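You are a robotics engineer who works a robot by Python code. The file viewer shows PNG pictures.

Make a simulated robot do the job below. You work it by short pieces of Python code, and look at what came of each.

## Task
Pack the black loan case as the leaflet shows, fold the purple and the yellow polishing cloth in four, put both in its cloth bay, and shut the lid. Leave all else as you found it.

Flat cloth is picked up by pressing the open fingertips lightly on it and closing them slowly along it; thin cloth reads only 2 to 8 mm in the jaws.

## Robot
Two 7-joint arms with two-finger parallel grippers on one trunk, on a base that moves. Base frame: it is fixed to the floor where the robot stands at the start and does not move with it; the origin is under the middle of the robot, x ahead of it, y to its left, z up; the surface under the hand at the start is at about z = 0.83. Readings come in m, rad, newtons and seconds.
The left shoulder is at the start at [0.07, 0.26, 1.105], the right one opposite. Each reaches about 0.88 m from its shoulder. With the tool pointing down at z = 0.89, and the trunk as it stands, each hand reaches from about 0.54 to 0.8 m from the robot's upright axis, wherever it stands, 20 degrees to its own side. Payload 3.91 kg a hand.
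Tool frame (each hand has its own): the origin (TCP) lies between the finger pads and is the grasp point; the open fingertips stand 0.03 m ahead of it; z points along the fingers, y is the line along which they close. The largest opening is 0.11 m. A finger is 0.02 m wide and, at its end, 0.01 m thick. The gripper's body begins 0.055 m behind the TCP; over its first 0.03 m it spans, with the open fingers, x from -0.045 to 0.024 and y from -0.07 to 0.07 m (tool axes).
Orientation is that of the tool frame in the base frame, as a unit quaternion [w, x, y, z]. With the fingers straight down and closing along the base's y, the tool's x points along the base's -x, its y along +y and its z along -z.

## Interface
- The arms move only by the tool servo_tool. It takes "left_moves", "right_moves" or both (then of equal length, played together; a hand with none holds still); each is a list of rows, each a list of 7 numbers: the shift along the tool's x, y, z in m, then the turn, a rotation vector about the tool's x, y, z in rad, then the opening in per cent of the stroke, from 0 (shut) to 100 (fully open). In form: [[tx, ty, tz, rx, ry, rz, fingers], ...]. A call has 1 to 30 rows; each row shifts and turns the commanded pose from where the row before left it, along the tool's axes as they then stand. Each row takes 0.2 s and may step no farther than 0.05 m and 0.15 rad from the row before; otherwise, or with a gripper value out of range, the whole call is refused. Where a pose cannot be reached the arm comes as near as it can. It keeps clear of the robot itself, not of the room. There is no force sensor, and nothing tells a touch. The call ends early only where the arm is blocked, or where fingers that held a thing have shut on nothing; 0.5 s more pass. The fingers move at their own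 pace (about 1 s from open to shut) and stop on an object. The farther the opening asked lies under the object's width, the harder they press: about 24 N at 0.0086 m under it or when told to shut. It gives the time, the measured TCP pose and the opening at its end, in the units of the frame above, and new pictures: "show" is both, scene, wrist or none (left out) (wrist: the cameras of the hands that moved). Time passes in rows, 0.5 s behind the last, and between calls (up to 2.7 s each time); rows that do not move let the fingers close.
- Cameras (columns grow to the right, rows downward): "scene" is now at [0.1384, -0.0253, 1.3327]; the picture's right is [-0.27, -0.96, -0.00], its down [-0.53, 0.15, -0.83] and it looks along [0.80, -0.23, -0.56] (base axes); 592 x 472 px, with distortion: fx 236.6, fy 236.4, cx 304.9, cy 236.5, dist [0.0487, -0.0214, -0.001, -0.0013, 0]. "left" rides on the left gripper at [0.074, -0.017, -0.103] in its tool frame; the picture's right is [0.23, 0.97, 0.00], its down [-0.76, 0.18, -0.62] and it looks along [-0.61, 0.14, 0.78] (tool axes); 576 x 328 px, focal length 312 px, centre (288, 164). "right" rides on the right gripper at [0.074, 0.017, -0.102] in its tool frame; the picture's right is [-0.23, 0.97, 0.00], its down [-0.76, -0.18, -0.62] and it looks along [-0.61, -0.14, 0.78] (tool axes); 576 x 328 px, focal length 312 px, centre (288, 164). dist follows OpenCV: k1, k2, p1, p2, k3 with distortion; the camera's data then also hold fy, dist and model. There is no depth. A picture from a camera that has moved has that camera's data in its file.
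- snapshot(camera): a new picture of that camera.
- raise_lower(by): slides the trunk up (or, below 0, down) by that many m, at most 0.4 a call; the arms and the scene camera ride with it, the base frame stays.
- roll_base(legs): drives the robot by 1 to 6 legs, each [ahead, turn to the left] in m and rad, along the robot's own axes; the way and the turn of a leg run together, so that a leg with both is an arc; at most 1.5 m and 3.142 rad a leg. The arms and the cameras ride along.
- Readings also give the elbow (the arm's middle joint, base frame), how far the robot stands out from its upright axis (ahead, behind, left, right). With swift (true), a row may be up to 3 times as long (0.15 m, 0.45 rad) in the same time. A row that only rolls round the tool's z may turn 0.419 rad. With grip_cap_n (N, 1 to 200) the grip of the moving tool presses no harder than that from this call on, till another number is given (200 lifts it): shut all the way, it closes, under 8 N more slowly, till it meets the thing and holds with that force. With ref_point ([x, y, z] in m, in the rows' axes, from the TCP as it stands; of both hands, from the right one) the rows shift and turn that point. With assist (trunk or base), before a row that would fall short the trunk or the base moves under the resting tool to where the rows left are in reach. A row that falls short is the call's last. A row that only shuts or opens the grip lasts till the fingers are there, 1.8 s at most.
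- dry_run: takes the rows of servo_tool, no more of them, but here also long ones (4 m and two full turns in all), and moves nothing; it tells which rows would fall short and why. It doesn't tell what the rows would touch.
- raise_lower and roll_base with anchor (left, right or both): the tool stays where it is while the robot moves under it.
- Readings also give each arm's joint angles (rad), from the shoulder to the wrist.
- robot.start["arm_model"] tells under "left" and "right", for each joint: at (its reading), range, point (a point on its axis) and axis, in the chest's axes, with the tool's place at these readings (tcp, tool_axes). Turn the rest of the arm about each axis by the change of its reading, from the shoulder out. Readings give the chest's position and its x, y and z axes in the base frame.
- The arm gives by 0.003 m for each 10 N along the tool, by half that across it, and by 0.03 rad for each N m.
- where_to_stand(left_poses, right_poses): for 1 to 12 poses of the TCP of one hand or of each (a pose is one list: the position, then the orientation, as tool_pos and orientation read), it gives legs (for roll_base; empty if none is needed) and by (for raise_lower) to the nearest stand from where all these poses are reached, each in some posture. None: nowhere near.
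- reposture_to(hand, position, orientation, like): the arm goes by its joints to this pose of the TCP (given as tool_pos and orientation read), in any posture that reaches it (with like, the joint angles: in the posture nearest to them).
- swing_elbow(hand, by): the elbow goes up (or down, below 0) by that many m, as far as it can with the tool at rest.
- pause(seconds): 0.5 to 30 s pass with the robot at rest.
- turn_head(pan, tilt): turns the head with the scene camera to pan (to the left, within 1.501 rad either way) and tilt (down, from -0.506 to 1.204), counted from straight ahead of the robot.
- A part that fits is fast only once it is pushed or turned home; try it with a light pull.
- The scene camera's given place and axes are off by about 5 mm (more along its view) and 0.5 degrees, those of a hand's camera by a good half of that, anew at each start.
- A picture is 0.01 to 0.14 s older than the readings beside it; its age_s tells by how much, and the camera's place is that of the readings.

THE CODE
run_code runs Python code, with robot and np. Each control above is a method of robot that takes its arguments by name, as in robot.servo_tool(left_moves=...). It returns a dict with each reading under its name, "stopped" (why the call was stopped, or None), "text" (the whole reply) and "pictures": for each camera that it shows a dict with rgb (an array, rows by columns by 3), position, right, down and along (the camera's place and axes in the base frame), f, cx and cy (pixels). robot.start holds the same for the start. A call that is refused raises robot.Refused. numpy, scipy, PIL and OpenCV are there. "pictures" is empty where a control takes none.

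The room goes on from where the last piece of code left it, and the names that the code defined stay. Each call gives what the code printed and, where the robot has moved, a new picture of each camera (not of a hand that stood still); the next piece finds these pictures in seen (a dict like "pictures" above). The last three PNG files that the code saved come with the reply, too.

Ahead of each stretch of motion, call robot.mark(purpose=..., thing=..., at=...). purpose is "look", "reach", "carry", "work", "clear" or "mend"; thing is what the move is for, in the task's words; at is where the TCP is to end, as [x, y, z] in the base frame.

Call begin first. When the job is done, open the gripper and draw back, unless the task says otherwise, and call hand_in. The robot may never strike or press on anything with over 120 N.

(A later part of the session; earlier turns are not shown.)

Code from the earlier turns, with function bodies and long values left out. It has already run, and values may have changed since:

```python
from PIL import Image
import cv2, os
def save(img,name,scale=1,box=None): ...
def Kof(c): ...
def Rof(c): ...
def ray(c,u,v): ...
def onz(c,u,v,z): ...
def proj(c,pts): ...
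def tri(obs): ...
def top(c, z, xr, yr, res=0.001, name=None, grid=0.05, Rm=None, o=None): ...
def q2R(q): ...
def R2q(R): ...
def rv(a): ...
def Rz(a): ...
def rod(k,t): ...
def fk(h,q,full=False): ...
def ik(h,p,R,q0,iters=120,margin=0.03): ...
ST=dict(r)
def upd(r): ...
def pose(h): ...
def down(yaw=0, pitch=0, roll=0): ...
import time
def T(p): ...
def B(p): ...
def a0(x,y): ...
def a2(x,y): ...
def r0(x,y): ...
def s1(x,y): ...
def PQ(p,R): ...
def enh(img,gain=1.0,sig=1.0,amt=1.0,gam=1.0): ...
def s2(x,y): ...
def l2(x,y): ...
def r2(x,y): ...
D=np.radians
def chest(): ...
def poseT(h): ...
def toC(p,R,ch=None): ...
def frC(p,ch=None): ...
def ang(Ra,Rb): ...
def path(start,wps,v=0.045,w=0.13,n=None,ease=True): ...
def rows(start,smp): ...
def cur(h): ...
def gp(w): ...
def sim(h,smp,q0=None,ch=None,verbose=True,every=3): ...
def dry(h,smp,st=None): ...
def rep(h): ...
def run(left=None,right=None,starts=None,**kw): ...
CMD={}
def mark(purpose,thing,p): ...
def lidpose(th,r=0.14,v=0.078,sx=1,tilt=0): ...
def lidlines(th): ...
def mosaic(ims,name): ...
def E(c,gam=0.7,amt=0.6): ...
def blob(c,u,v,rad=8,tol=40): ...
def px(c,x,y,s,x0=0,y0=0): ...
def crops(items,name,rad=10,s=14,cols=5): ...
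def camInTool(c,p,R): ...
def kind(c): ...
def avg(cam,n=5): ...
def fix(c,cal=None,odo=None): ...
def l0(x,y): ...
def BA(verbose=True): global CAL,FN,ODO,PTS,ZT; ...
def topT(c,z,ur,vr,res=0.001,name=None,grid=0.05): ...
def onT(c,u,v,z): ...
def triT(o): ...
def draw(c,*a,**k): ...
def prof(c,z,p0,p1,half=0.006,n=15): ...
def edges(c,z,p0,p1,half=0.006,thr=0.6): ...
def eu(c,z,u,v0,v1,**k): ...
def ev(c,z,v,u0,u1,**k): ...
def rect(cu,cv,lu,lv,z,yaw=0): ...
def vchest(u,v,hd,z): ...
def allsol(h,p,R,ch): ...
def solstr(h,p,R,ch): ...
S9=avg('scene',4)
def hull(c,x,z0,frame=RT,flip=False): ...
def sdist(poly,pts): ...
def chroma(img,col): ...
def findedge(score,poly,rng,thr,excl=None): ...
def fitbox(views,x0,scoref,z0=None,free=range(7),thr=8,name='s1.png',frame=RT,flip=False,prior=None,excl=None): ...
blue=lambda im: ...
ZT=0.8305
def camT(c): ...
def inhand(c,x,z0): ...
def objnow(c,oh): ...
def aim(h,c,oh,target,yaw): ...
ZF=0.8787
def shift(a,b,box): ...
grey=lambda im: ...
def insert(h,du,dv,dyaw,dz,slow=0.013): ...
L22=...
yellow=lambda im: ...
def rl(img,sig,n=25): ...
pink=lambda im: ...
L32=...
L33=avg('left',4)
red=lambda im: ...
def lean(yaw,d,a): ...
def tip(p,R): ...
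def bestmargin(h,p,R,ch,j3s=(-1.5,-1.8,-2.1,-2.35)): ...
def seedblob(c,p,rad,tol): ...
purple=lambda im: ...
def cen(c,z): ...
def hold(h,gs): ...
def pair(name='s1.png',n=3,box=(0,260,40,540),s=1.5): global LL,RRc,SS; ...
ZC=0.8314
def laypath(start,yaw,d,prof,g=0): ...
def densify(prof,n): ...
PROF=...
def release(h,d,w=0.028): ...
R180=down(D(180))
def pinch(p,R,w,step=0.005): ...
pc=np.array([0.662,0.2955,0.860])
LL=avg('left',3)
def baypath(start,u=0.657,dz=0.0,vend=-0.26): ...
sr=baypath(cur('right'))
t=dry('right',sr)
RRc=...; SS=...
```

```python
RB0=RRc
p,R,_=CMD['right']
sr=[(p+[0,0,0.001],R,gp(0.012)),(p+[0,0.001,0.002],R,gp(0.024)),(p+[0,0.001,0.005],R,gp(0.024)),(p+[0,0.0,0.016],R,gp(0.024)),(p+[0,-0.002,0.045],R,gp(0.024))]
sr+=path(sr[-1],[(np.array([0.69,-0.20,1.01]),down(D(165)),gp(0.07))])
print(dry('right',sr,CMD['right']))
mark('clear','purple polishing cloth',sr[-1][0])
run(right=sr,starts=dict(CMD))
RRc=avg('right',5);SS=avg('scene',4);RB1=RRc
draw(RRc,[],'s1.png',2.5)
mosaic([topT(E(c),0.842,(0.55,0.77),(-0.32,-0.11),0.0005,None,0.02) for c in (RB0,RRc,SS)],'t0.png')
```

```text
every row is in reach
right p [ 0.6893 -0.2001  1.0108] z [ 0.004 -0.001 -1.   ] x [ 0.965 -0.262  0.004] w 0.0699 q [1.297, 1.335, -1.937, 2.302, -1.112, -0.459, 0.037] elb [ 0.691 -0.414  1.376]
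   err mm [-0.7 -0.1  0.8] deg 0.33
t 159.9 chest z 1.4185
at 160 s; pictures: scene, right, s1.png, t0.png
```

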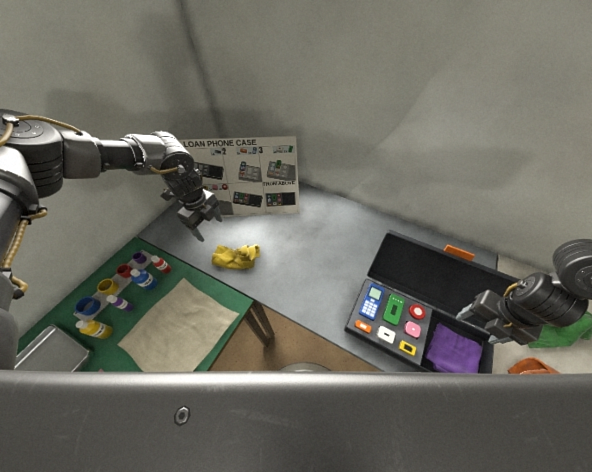

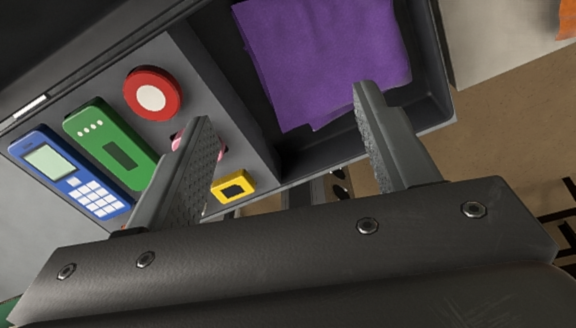

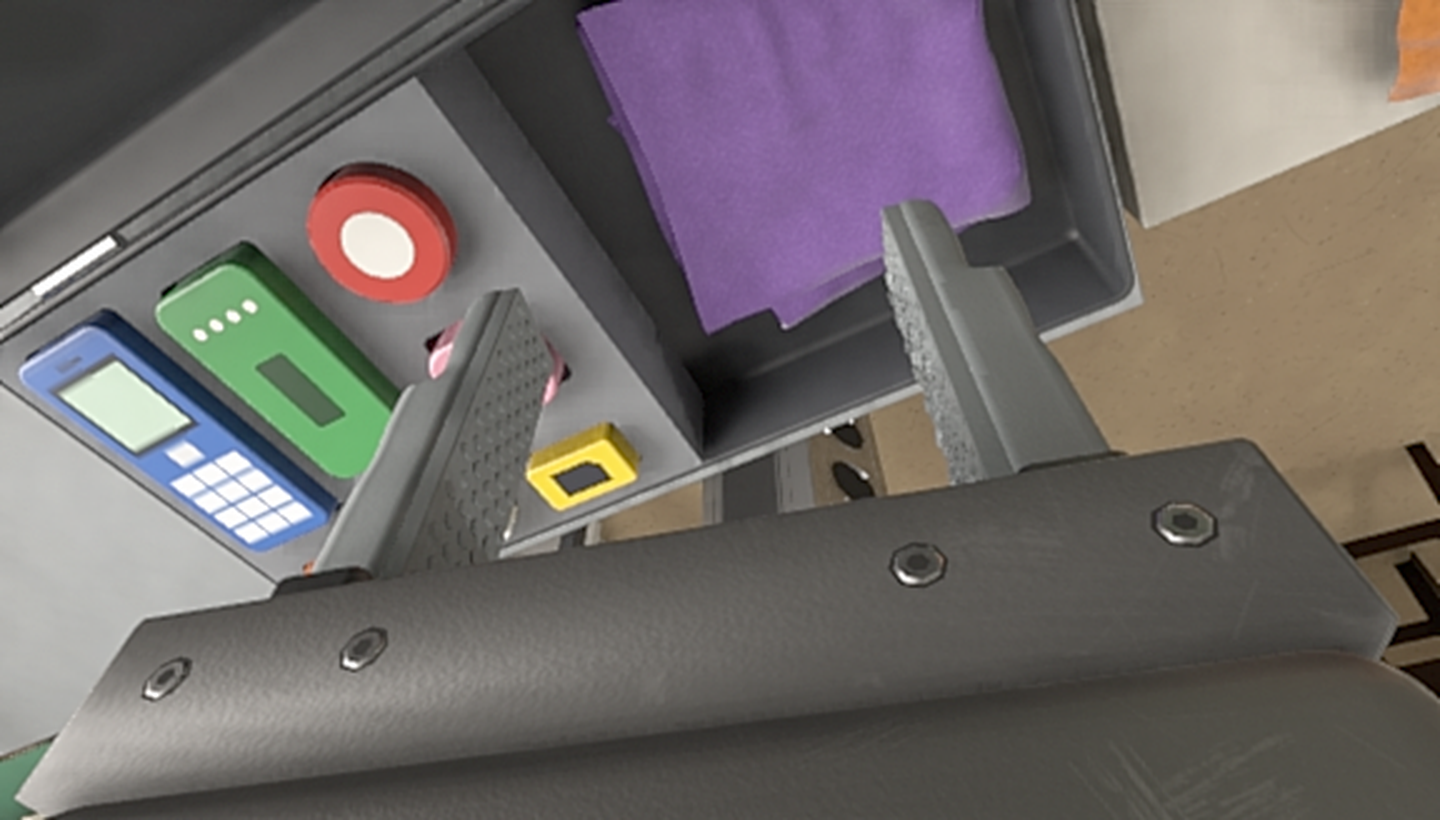

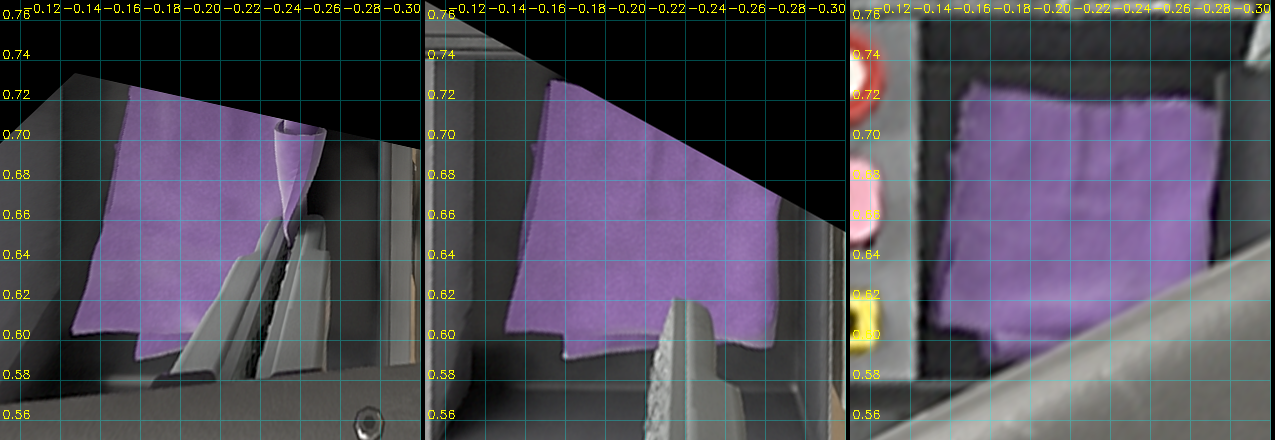

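```python
RB1=avg('right',12);SB1=avg('scene',10)
draw(RB1,[],'s1.png',6,(215,0,435,150),gam=0.6)
mosaic([topT(E(c,0.6,1.0),0.840,(0.57,0.75),(-0.31,-0.13),0.00025,None,0.02) for c in (RB1,SB1)],'t0.png')
```

```text
at 160 s; pictures: s1.png, t0.png
```

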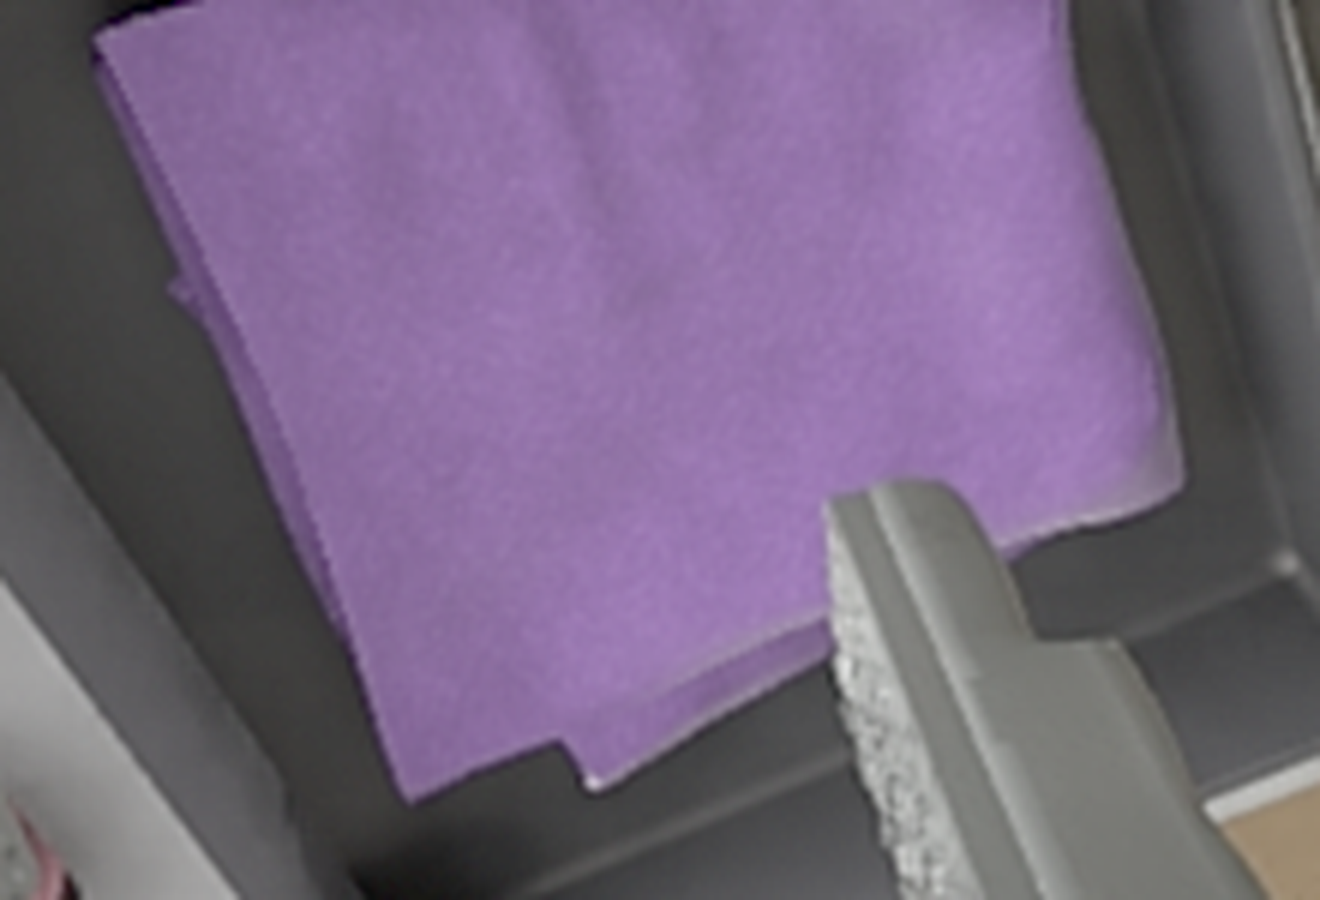

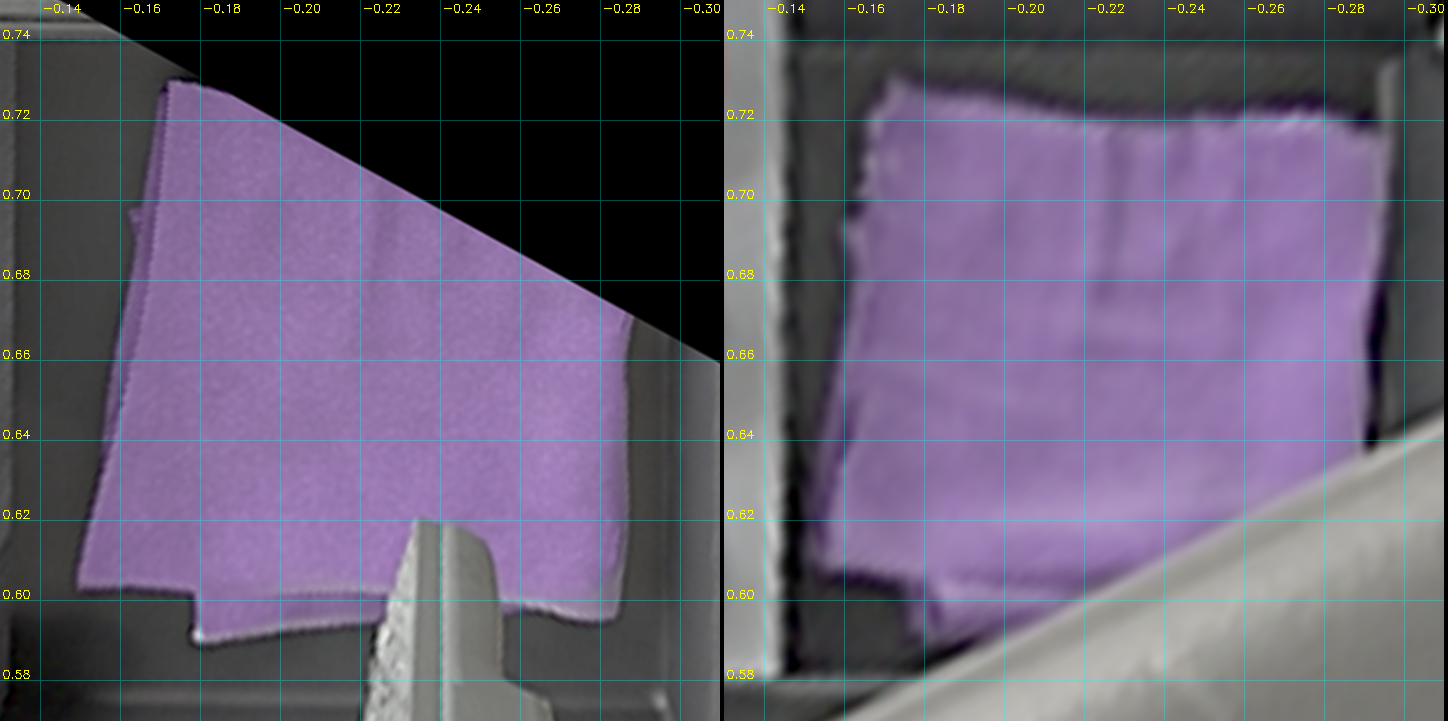

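```python
print('elapsed min',(time.time()-os.path.getmtime('.link'))/60)
Rf=down(D(80)); pf=np.array([0.628,-0.160,0.8652])
sr=path(cur('right'),[(pf+[0,0,0.085],Rf,gp(0.028)),(pf+[0,0,0.014],Rf,gp(0.028),0.03),(pf,Rf,gp(0.028),0.008)])
t=dry('right',sr);print(t,len(sr))
if 'every' in t:
    mark('mend','purple polishing cloth',pf)
    run(right=sr)
    RRc=avg('right',4); draw(RRc,[],'s1.png',2.5,gam=0.6)
```

```text
elapsed min 0.0004431764284769694
every row is in reach 17
right p [ 0.626  -0.1602  0.8673] z [-0.003  0.002 -1.   ] x [-0.171 -0.985 -0.001] w 0.0281 q [0.902, 1.035, -2.042, 2.042, -0.653, -0.716, 1.375] elb [ 0.716 -0.346  1.274]
   err mm [-2.  -0.2  2.1] deg 0.28
t 164.1 chest z 1.4197
at 164 s; pictures: scene, right, s1.png
```

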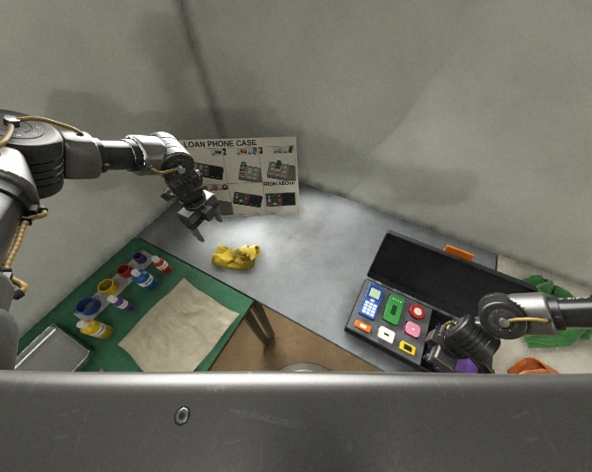

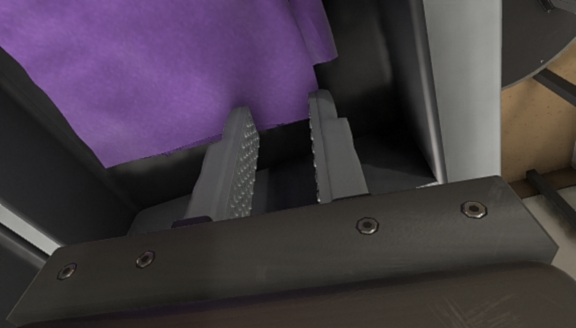

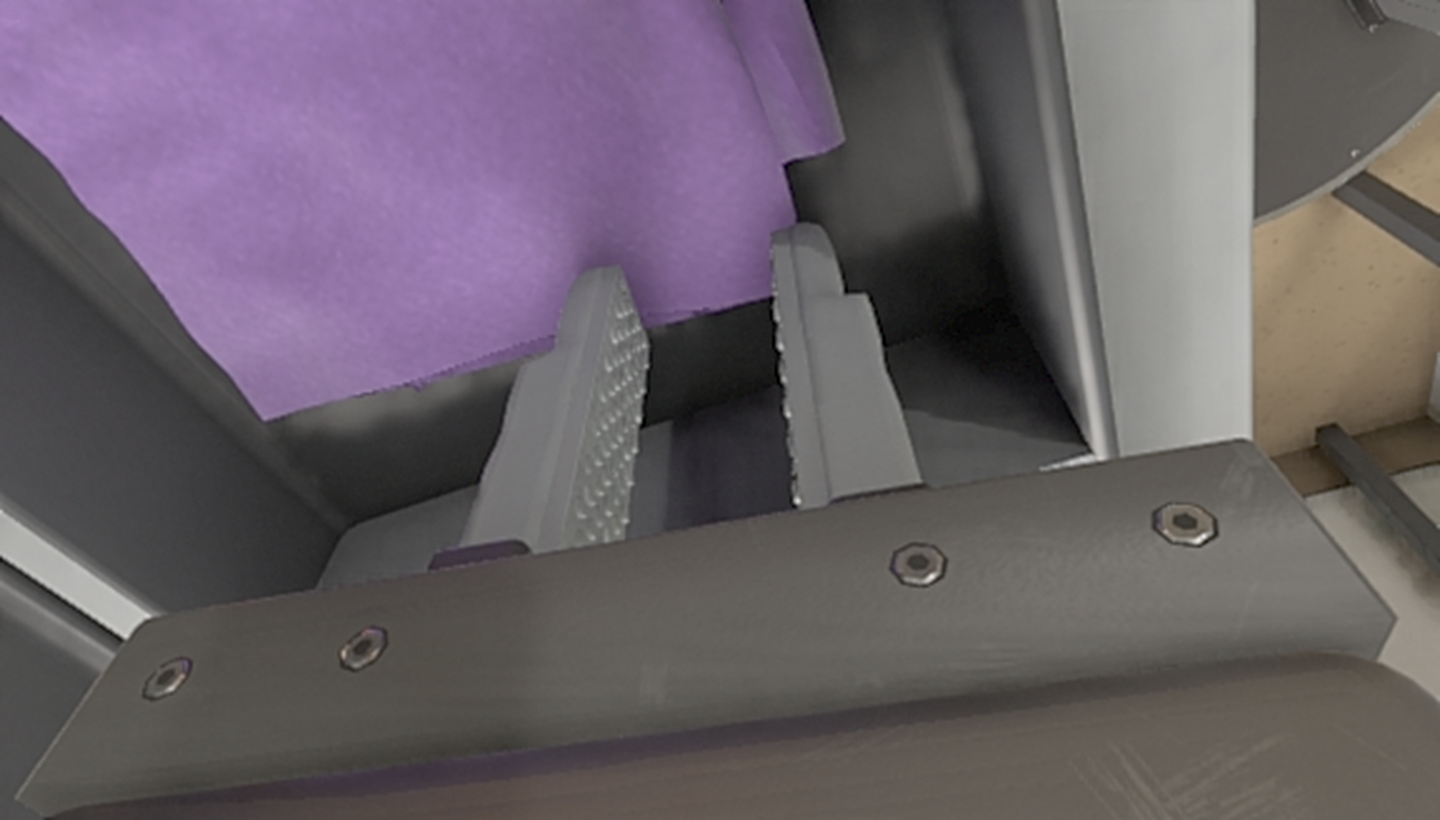

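```python
run(right=pinch(pf,Rf,0.028,0.005),starts=dict(CMD))
print(ST['right_grip_width'])
R2_=down(D(90))
sr=path(CMD['right'],[(pf+[0,0,0.012],Rf,0,0.01),(np.array([0.630,-0.195,0.912]),down(D(85)),0,0.016),(np.array([0.622,-0.19,0.895]),R2_,0,0.012),(np.array([0.613,-0.178,0.874]),R2_,0,0.01)])
run(right=sr,starts=dict(CMD))
RRc=avg('right',4); draw(RRc,[],'s1.png',2.5,gam=0.6)
topT(E(RRc,0.6,1.0),0.840,(0.57,0.75),(-0.31,-0.13),0.00025,'t0.png',0.02);
```

```text
right p [ 0.6273 -0.1595  0.8666] z [-0.003  0.006 -1.   ] x [-0.177 -0.984 -0.006] w 0.0 q [0.901, 1.037, -2.039, 2.039, -0.646, -0.712, 1.374] elb [ 0.715 -0.347  1.274]
   err mm [-0.7  0.5  2. ] deg 0.46
t 166.9 chest z 1.4198
0.0
right p [ 0.6111 -0.1781  0.8741] z [-0.01   0.002 -1.   ] x [-0.002 -1.    -0.002] w 0.0 q [0.892, 1.087, -2.073, 2.089, -0.606, -0.738, 1.164] elb [ 0.707 -0.363  1.282]
   err mm [-1.9 -0.1  0.1] deg 0.60
t 169.4 chest z 1.4194
at 169 s; pictures: scene, right, s1.png, t0.png
```

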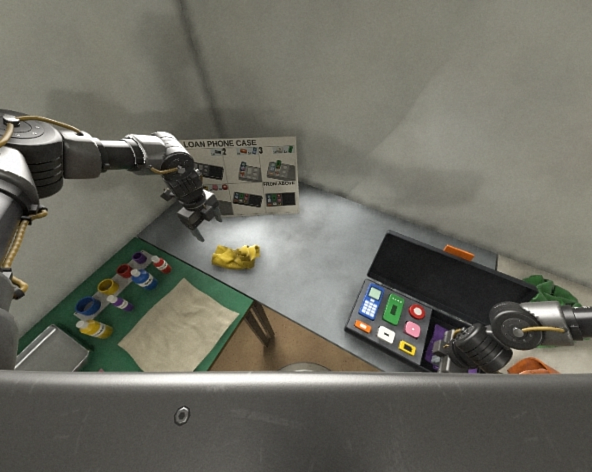

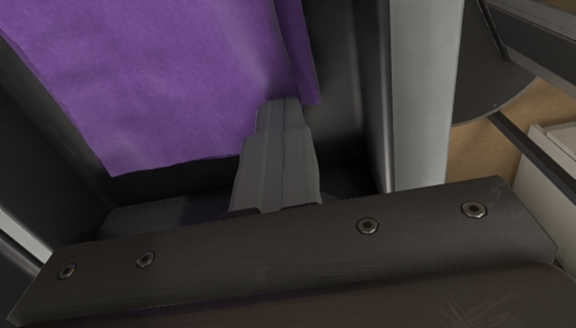

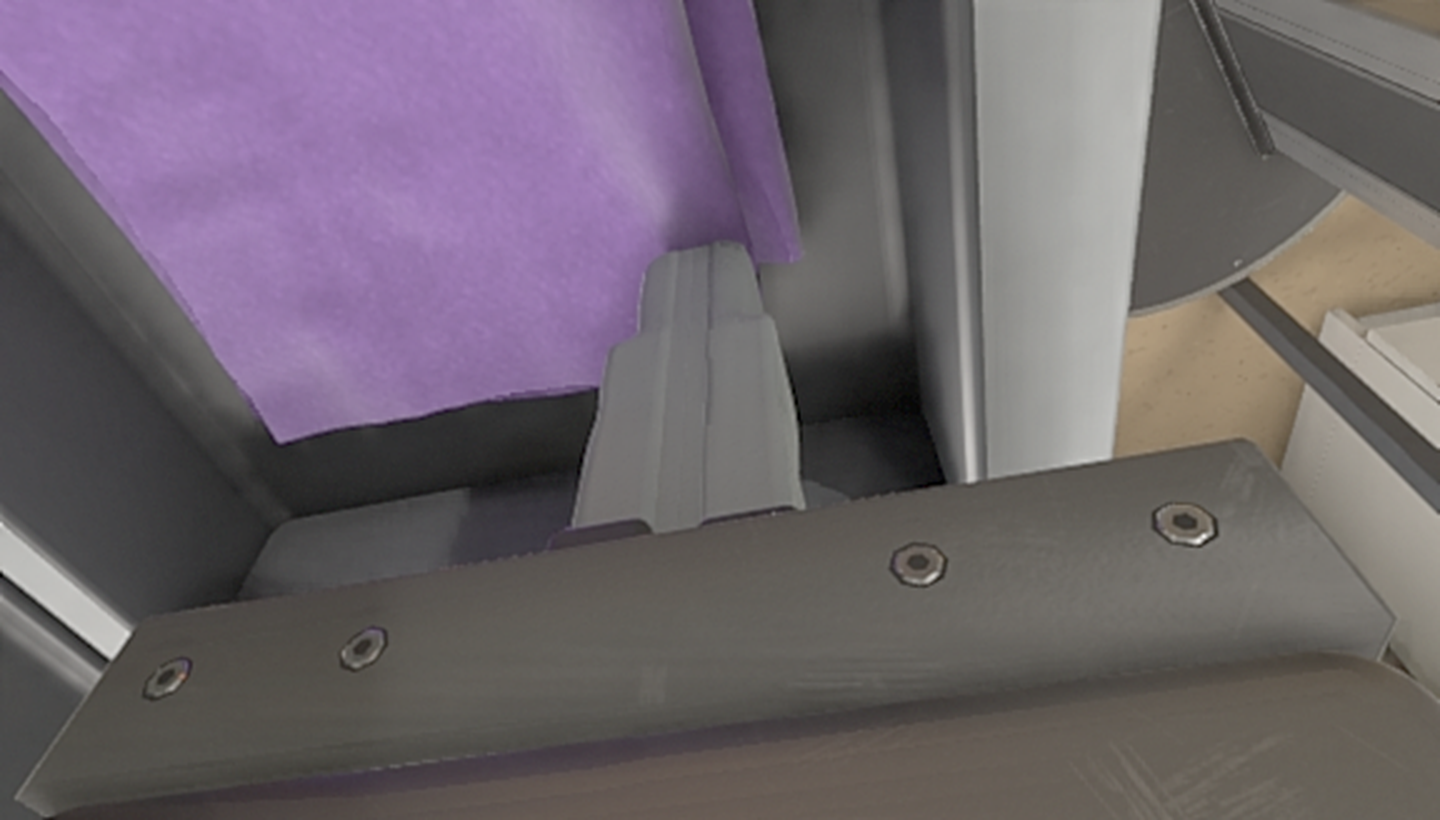

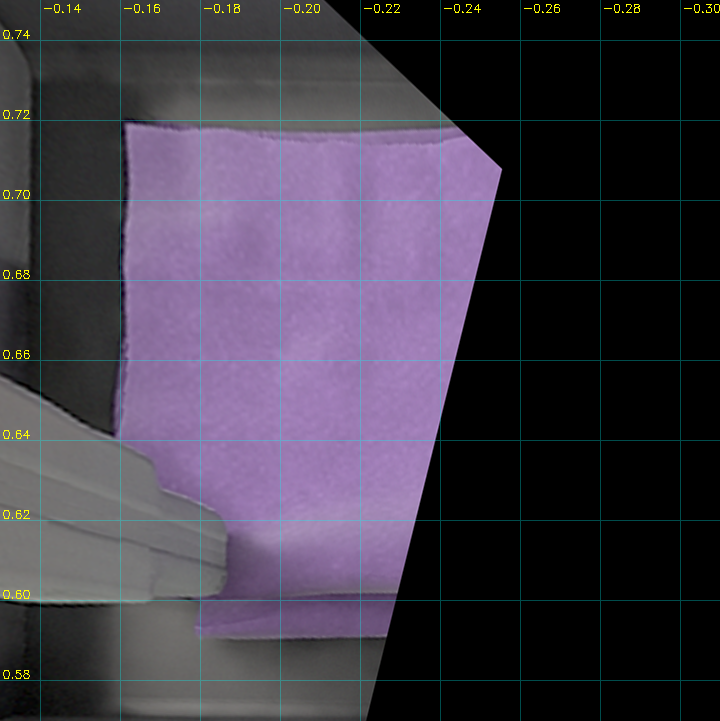

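```python
ph=np.array([0.622,-0.159,0.905])
mark('mend','purple polishing cloth',ph)
run(right=path(cur('right'),[(ph,R2_,0,0.02)]))
RRc=avg('right',5); draw(RRc,[],'s1.png',2.5,gam=0.6)
topT(E(RRc,0.6,1.0),0.840,(0.57,0.75),(-0.31,-0.13),0.00025,'t0.png',0.02);
```

```text
right p [ 0.6225 -0.1596  0.9051] z [ 0.004  0.    -1.   ] x [ 0.005 -1.    -0.   ] w 0.0 q [0.983, 1.072, -2.049, 2.175, -0.782, -0.752, 1.323] elb [ 0.72  -0.352  1.294]
   err mm [ 0.5 -0.6  0.1] deg 0.38
t 170.5 chest z 1.4194
at 171 s; pictures: scene, right, s1.png, t0.png
```

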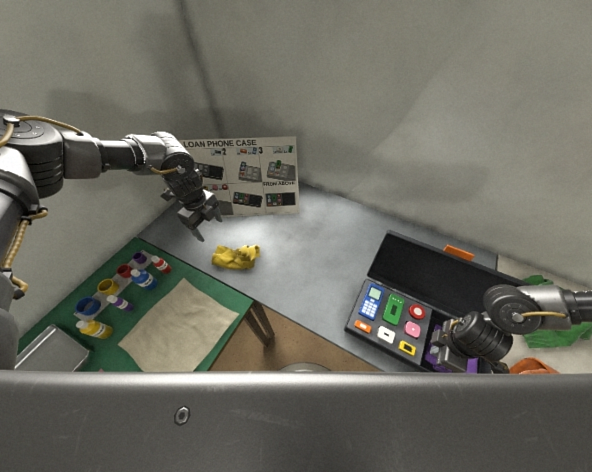

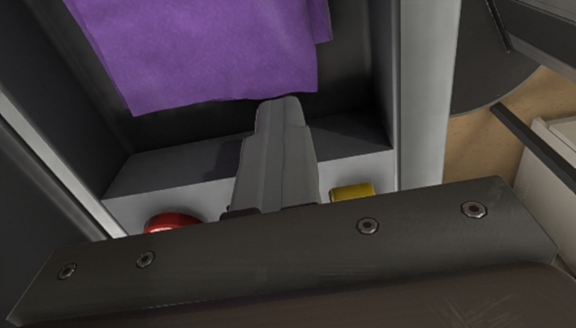

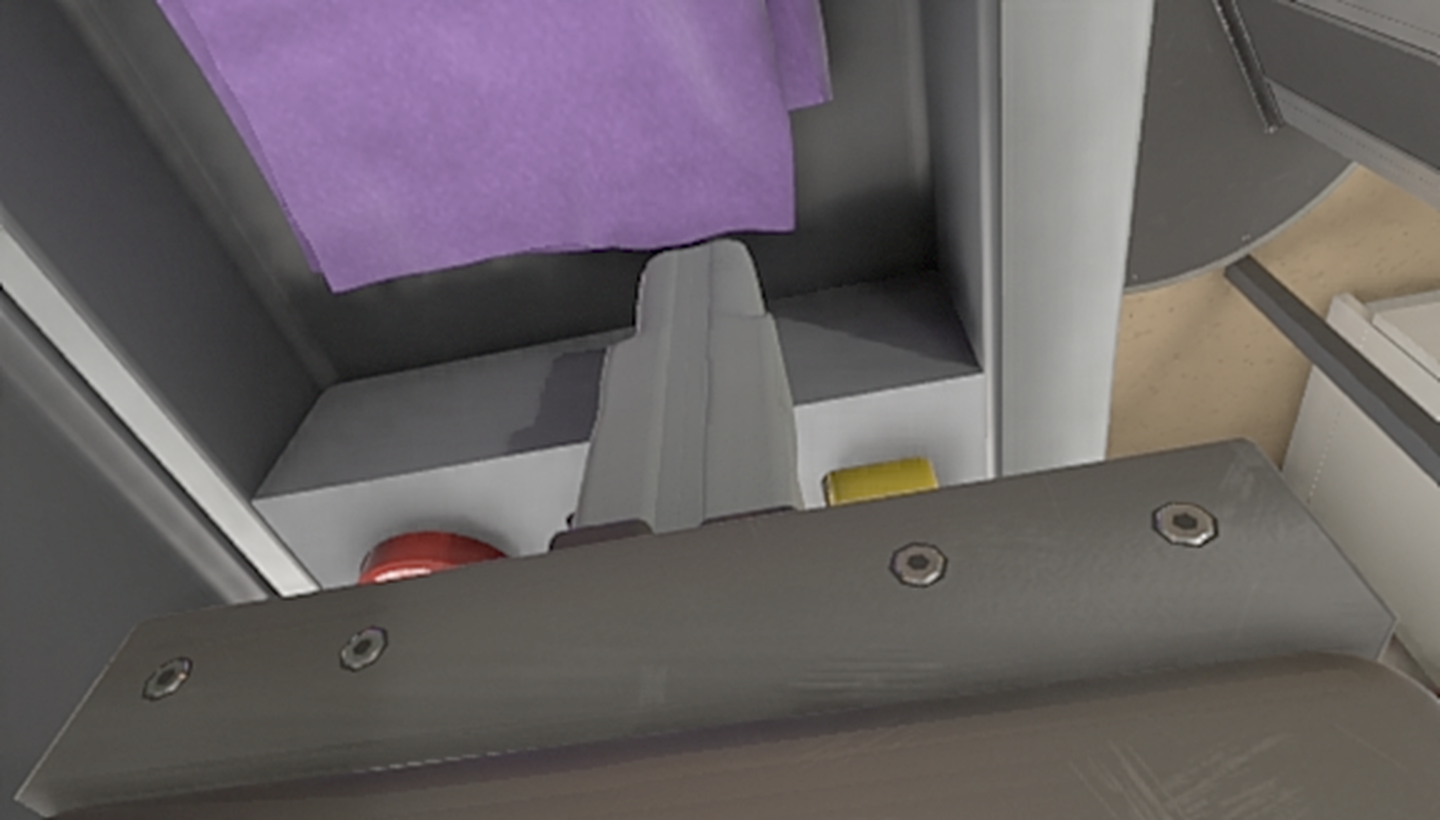

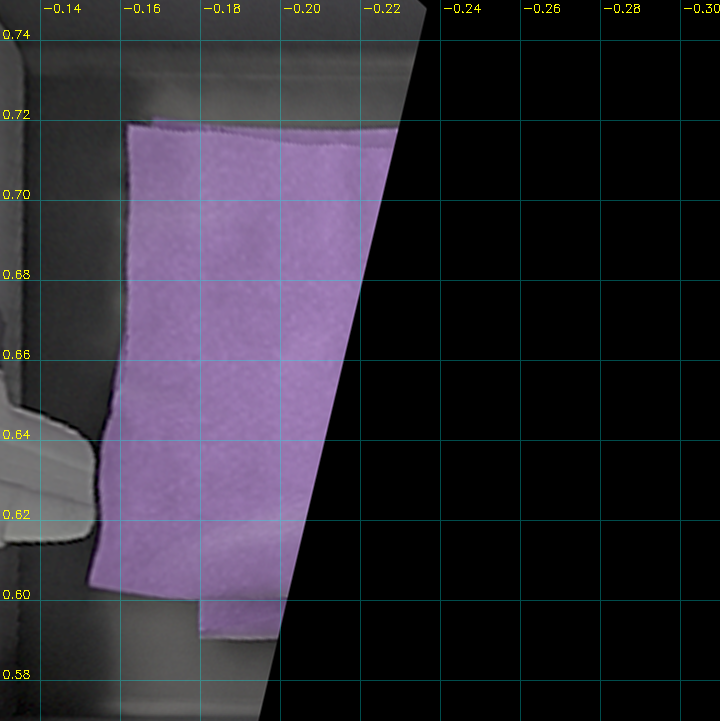

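```python
p0=np.array([0.621,-0.157,0.8655]); p1=p0+[-0.0135,-0.016,0]
sr=path(cur('right'),[(p0+[0,0,0.01],R2_,0,0.02),(p0,R2_,0,0.007)])
sr+=[(p0+(p1-p0)*f,R2_,0) for f in (0.1,0.3,0.5,0.7,0.9,1.0,1.0)]
sr+=[(p1+[0,0,0.008],R2_,0),(p1+[0.005,0.005,0.03],R2_,0)]
sr+=path(sr[-1],[(np.array([0.65,-0.17,0.99]),down(D(95)),gp(0.08))],ease=False)
mark('mend','purple polishing cloth',p1)
run(right=sr)
RRc=avg('right',6);SS=avg('scene',6); draw(RRc,[],'s1.png',2.5,gam=0.6)
mosaic([topT(E(c,0.6,1.0),0.840,(0.57,0.75),(-0.31,-0.13),0.00025,None,0.02) for c in (RRc,SS)],'t0.png')
```

```text
right p [ 0.6498 -0.1687  0.9901] z [-0.     0.004 -1.   ] x [ 0.085 -0.996 -0.004] w 0.0795 q [1.244, 1.192, -2.03, 2.367, -1.063, -0.609, 1.426] elb [ 0.722 -0.377  1.353]
   err mm [-0.2  1.3  0.1] deg 0.28
t 174.9 chest z 1.4194
at 175 s; pictures: scene, right, s1.png, t0.png
```

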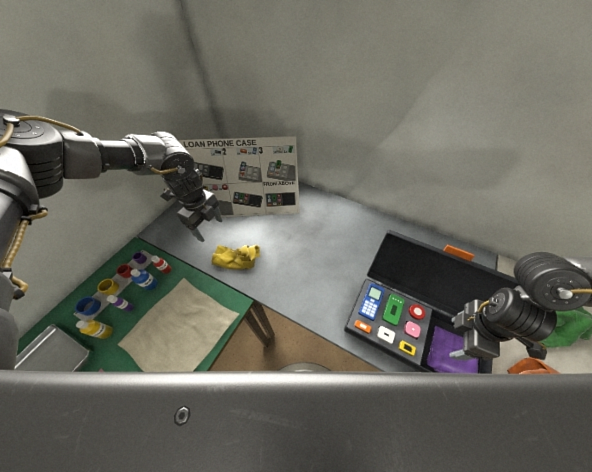

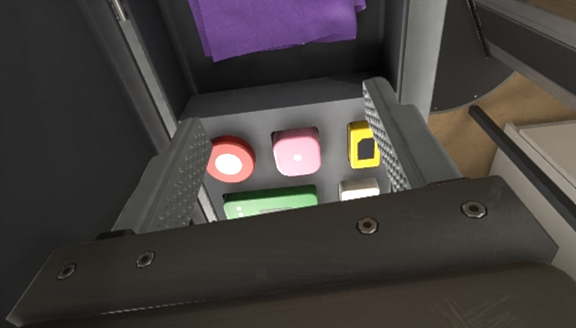

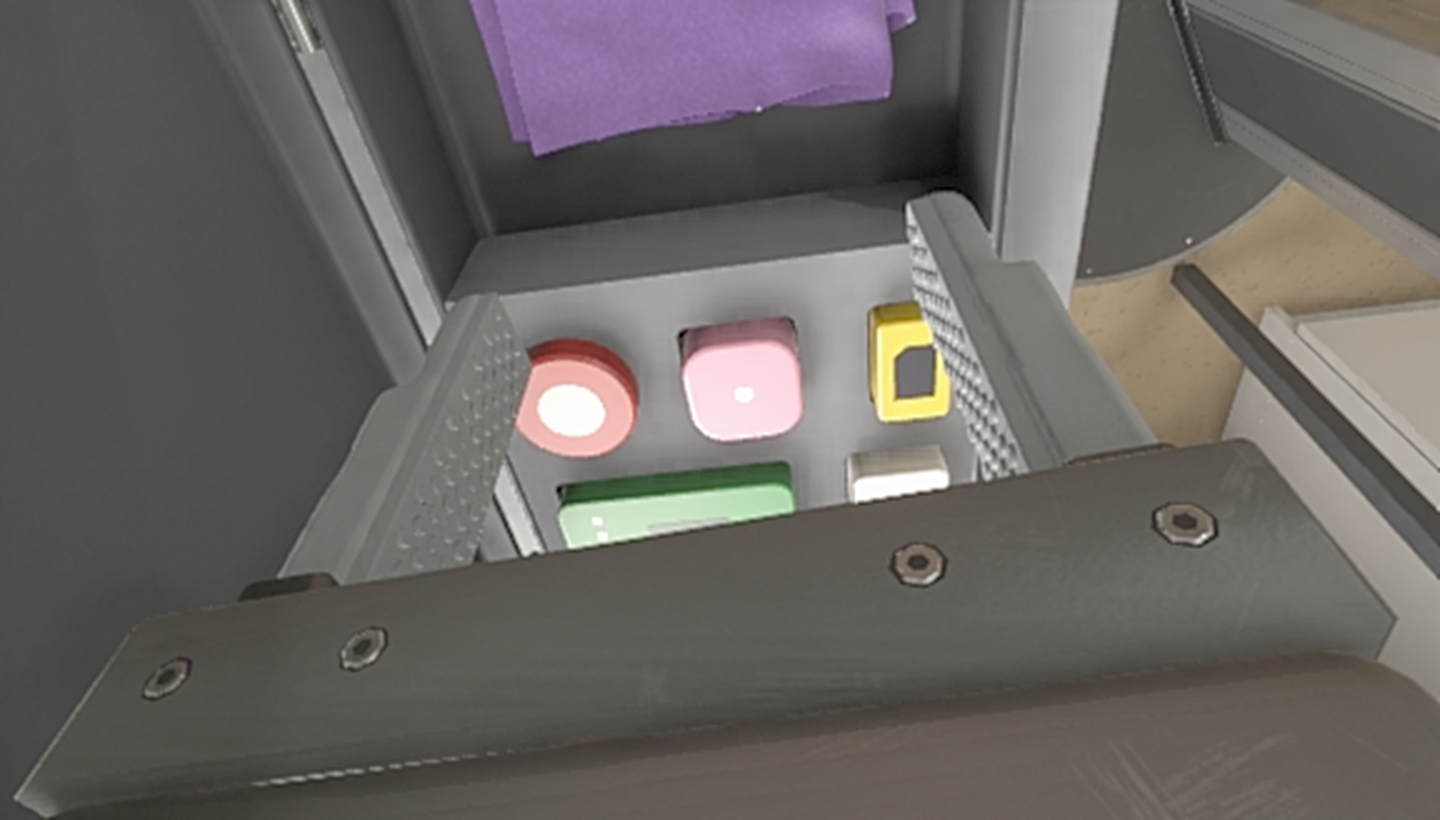

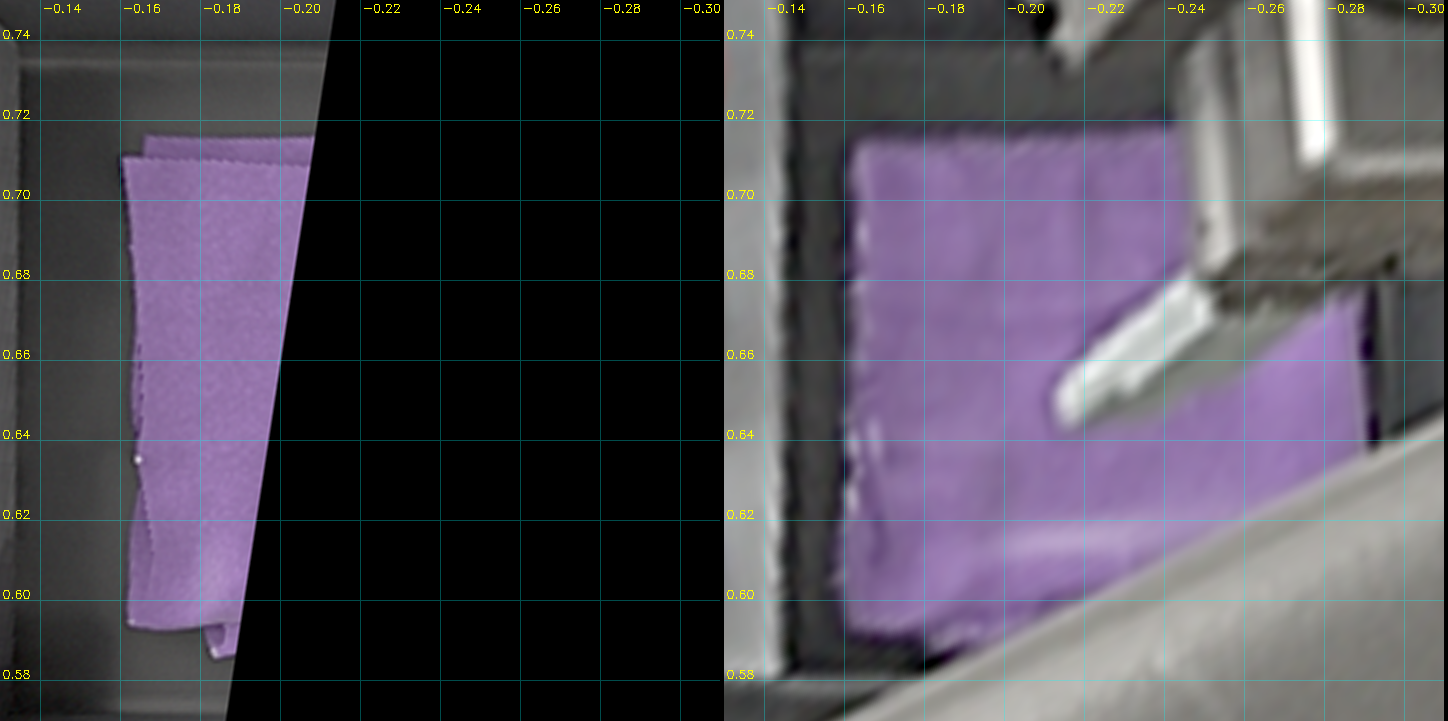

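```python
LY1=avg('left',14);SY1=avg('scene',10)
def zoom(c,box,s,name=None,amt=1.2,gam=0.9,flip=False):
    im=enh(c['rgb'],1,1.3,amt,gam)[box[1]:box[3],box[0]:box[2]]; im=cv2.resize(im,None,fx=s,fy=s,interpolation=cv2.INTER_CUBIC)
    if flip: im=np.ascontiguousarray(im[::-1,::-1])
    if name: Image.fromarray(im).save(name)
    return im
zoom(LY1,(190,0,360,195),6,'s1.png')
mosaic([zoom(SY1,(205,235,270,278),11),zoom(S9,(158,272,228,318),10)],'s0.png')
print(sorted(os.listdir('pics'))[-12:],len(os.listdir('pics')))
```

```text
['573_scene.json', '573_scene.png', '574_scene.json', '574_scene.png', '575_scene.json', '575_scene.png', '576_scene.json', '576_scene.png', '577_scene.json', '577_scene.png', '578_scene.json', '578_scene.png'] 1190
at 175 s; pictures: s1.png, s0.png
```

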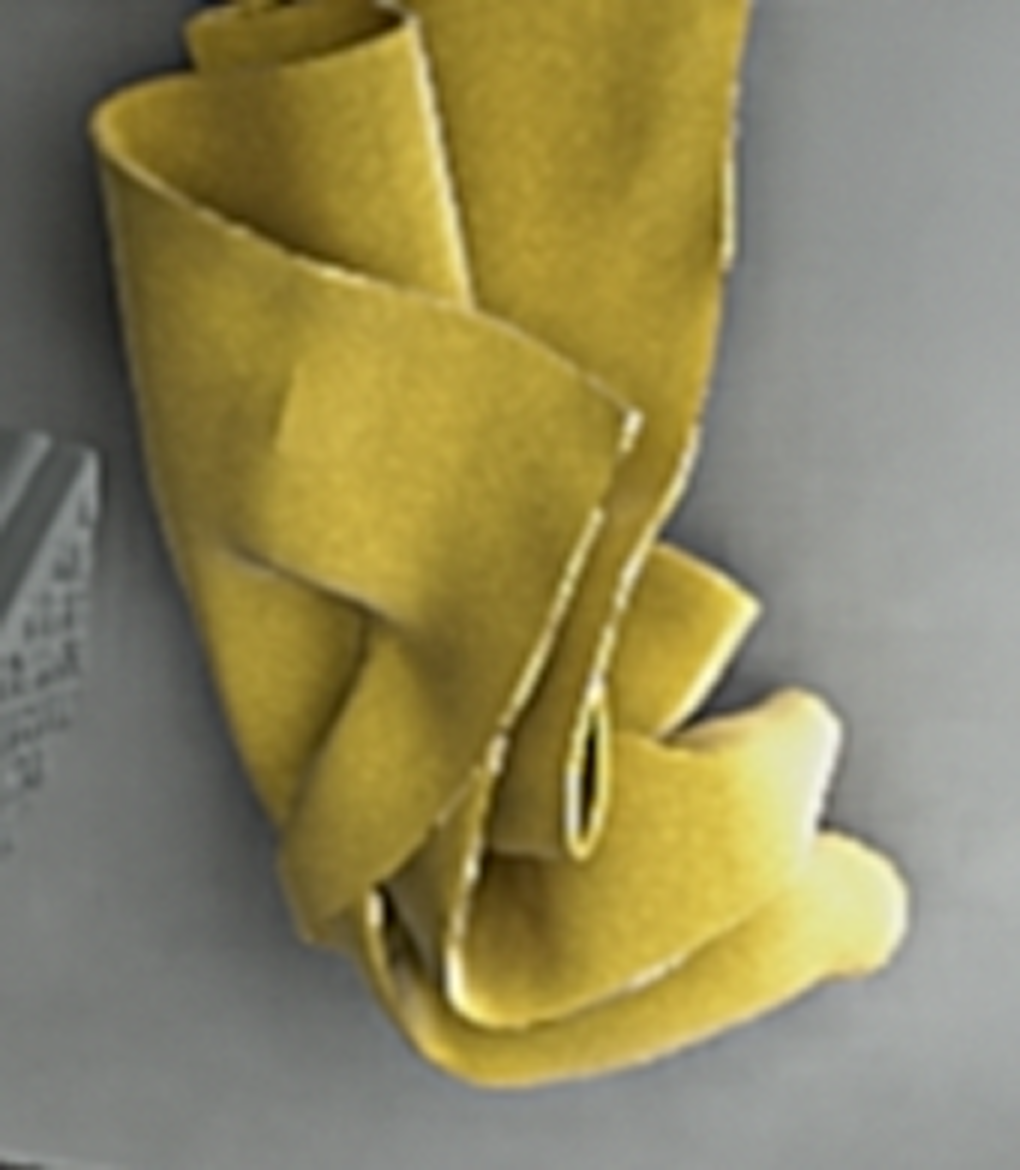

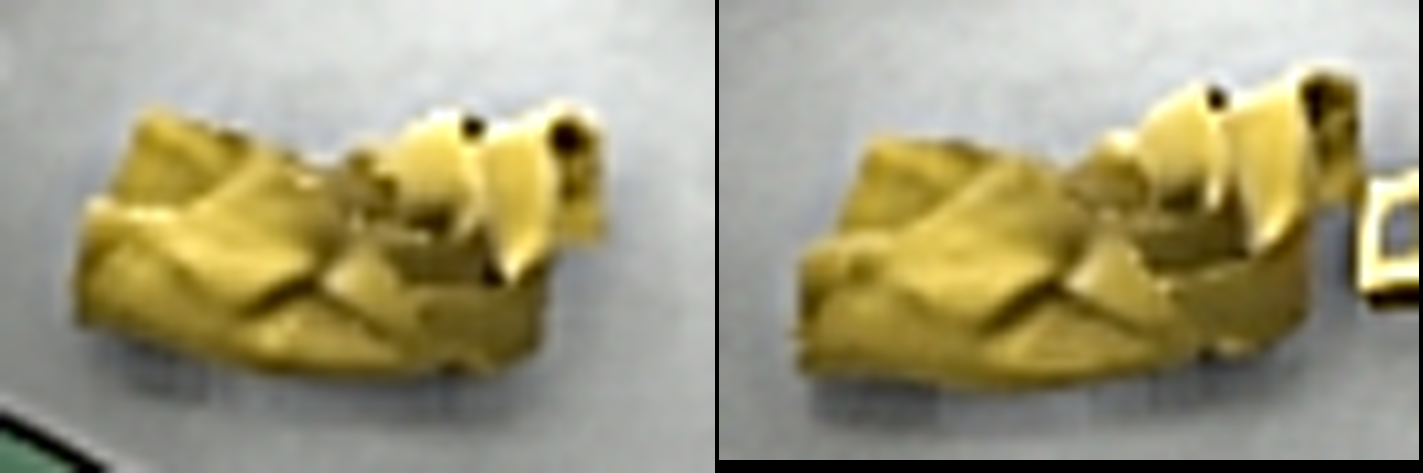

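```python
ly=lambda x,y: px(LY1,x,y,6,190,0)
sy=lambda x,y: px(SY1,x,y,11,205,235)
s9=lambda x,y: px(S9,x-719,y,10,158,272)
# epipolar tracks of left-camera features in the scene pictures
F={'C1':(637,410),'dent':(375,612),'loop1':(95,120),'loop2':(415,15),'mid':(470,305),'C2':(760,605),'e2':(500,750)}
ims=[]
for c,box,s in ((SY1,(205,235,270,278),11),(S9,(158,272,228,318),10)):
    im=zoom(c,box,s)
    for n,(x,y) in F.items():
        for z in (0.83,0.84,0.85,0.86,0.87,0.88):
            uv=(proj(fix(c),B(onT(*ly(x,y),z)))[0]+0.5-box[:2])*s-0.5; cv2.circle(im,tuple(int(a) for a in uv),2,(255,0,0) if z!=0.86 else (0,0,255),-1)
        cv2.putText(im,n,tuple(int(a) for a in uv),0,0.4,(0,0,0),1)
    ims.append(im)
mosaic(ims,'s0.png')
for n,(x,y) in F.items(): print(n,[onT(*ly(x,y),z).round(3) for z in (0.835,0.85,0.865)])
import json,glob
fs=sorted(glob.glob('pics/*_right.json'),key=lambda f:int(os.path.basename(f).split('_')[0]))
print(open(fs[-1]).read()[:400])
```

```text
C1 [array([0.639, 0.574, 0.835]), array([0.637, 0.58 , 0.85 ]), array([0.635, 0.586, 0.865])]
dent [array([0.606, 0.533, 0.835]), array([0.606, 0.541, 0.85 ]), array([0.606, 0.549, 0.865])]
loop1 [array([0.559, 0.597, 0.835]), array([0.561, 0.601, 0.85 ]), array([0.564, 0.606, 0.865])]
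loop2 [array([0.598, 0.619, 0.835]), array([0.599, 0.622, 0.85 ]), array([0.599, 0.625, 0.865])]
mid [array([0.612, 0.584, 0.835]), array([0.612, 0.589, 0.85 ]), array([0.611, 0.594, 0.865])]
C2 [array([0.665, 0.548, 0.835]), array([0.662, 0.555, 0.85 ]), array([0.659, 0.562, 0.865])]
e2 [array([0.63 , 0.512, 0.835]), array([0.629, 0.522, 0.85 ]), array([0.628, 0.531, 0.865])]
{"position": [0.3416, -0.5927, 1.0917], "right": [-0.6761, 0.7368, 0.0007], "down": [0.5755, 0.5275, 0.625], "along": [0.4601, 0.4229, -0.7807], "f": 312.2, "cx": 288.0, "cy": 164.0, "age_s": 0.017}
at 175 s; pictures: s0.png
```

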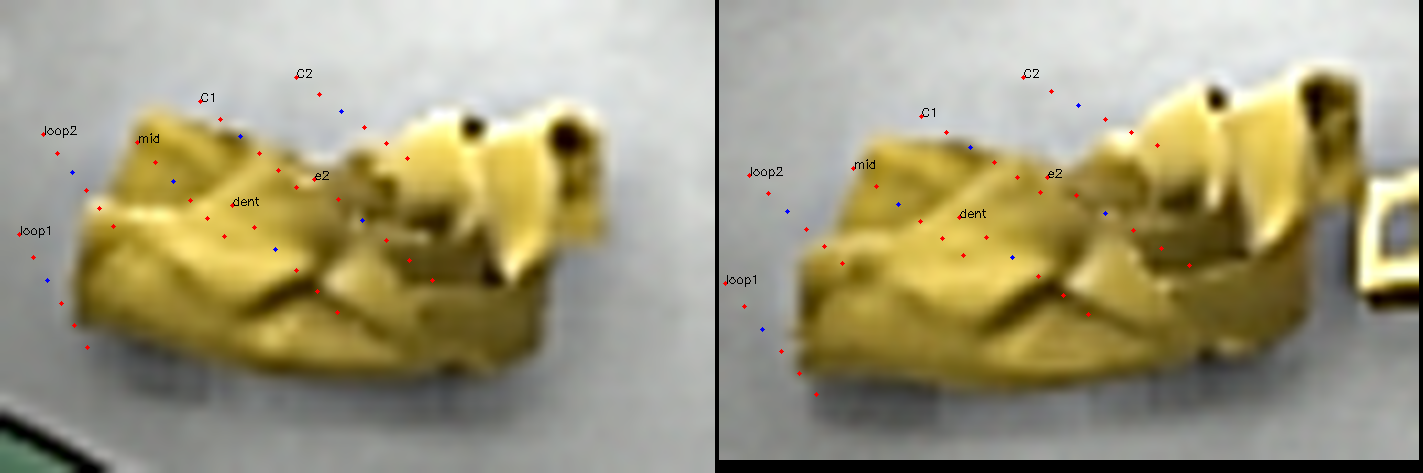

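```python
print(PROF); print(ZT,ZC,ZF)
print(cur('left'),cur('right'))
LY2=avg('left',4); SY2=avg('scene',4)
zoom(LY2,(0,0,576,328),2,'l.png'); zoom(SY2,(0,0,592,472),2,'s.png')
```

```text
[[ 0.0062  0.1227  0.7803]
 [ 0.0168  0.1132  2.1008]
 [ 0.0291  0.1052  3.6329]
 [ 0.0412  0.097   5.1713]
 [ 0.0523  0.0874  6.7615]
 [ 0.0635  0.0779  8.3516]
 [ 0.0746  0.0683  9.9418]
 [ 0.0857  0.0588 11.2256]
 [ 0.0969  0.0493 12.4977]
 [ 0.108   0.0397 13.7699]
 [ 0.1197  0.0309 14.9684]
 [ 0.1315  0.0222 16.1506]
 [ 0.1437  0.0142 17.2197]
 [ 0.157   0.008  18.    ]]
0.8305 0.8314 0.8787
(array([0.625 , 0.6052, 1.0002]), array([[ 0.0041,  1.    ,  0.0001],
       [ 1.    , -0.0041, -0.0045],
       [-0.0045,  0.0001, -1.    ]]), 72.72727272727273) (array([ 0.6498, -0.1687,  0.9901]), array([[ 0.0853, -0.9964, -0.0003],
       [-0.9963, -0.0853,  0.0045],
       [-0.0045, -0.0001, -1.    ]]), 72.72727272727273)
at 175 s; pictures: l.png, s.png
```

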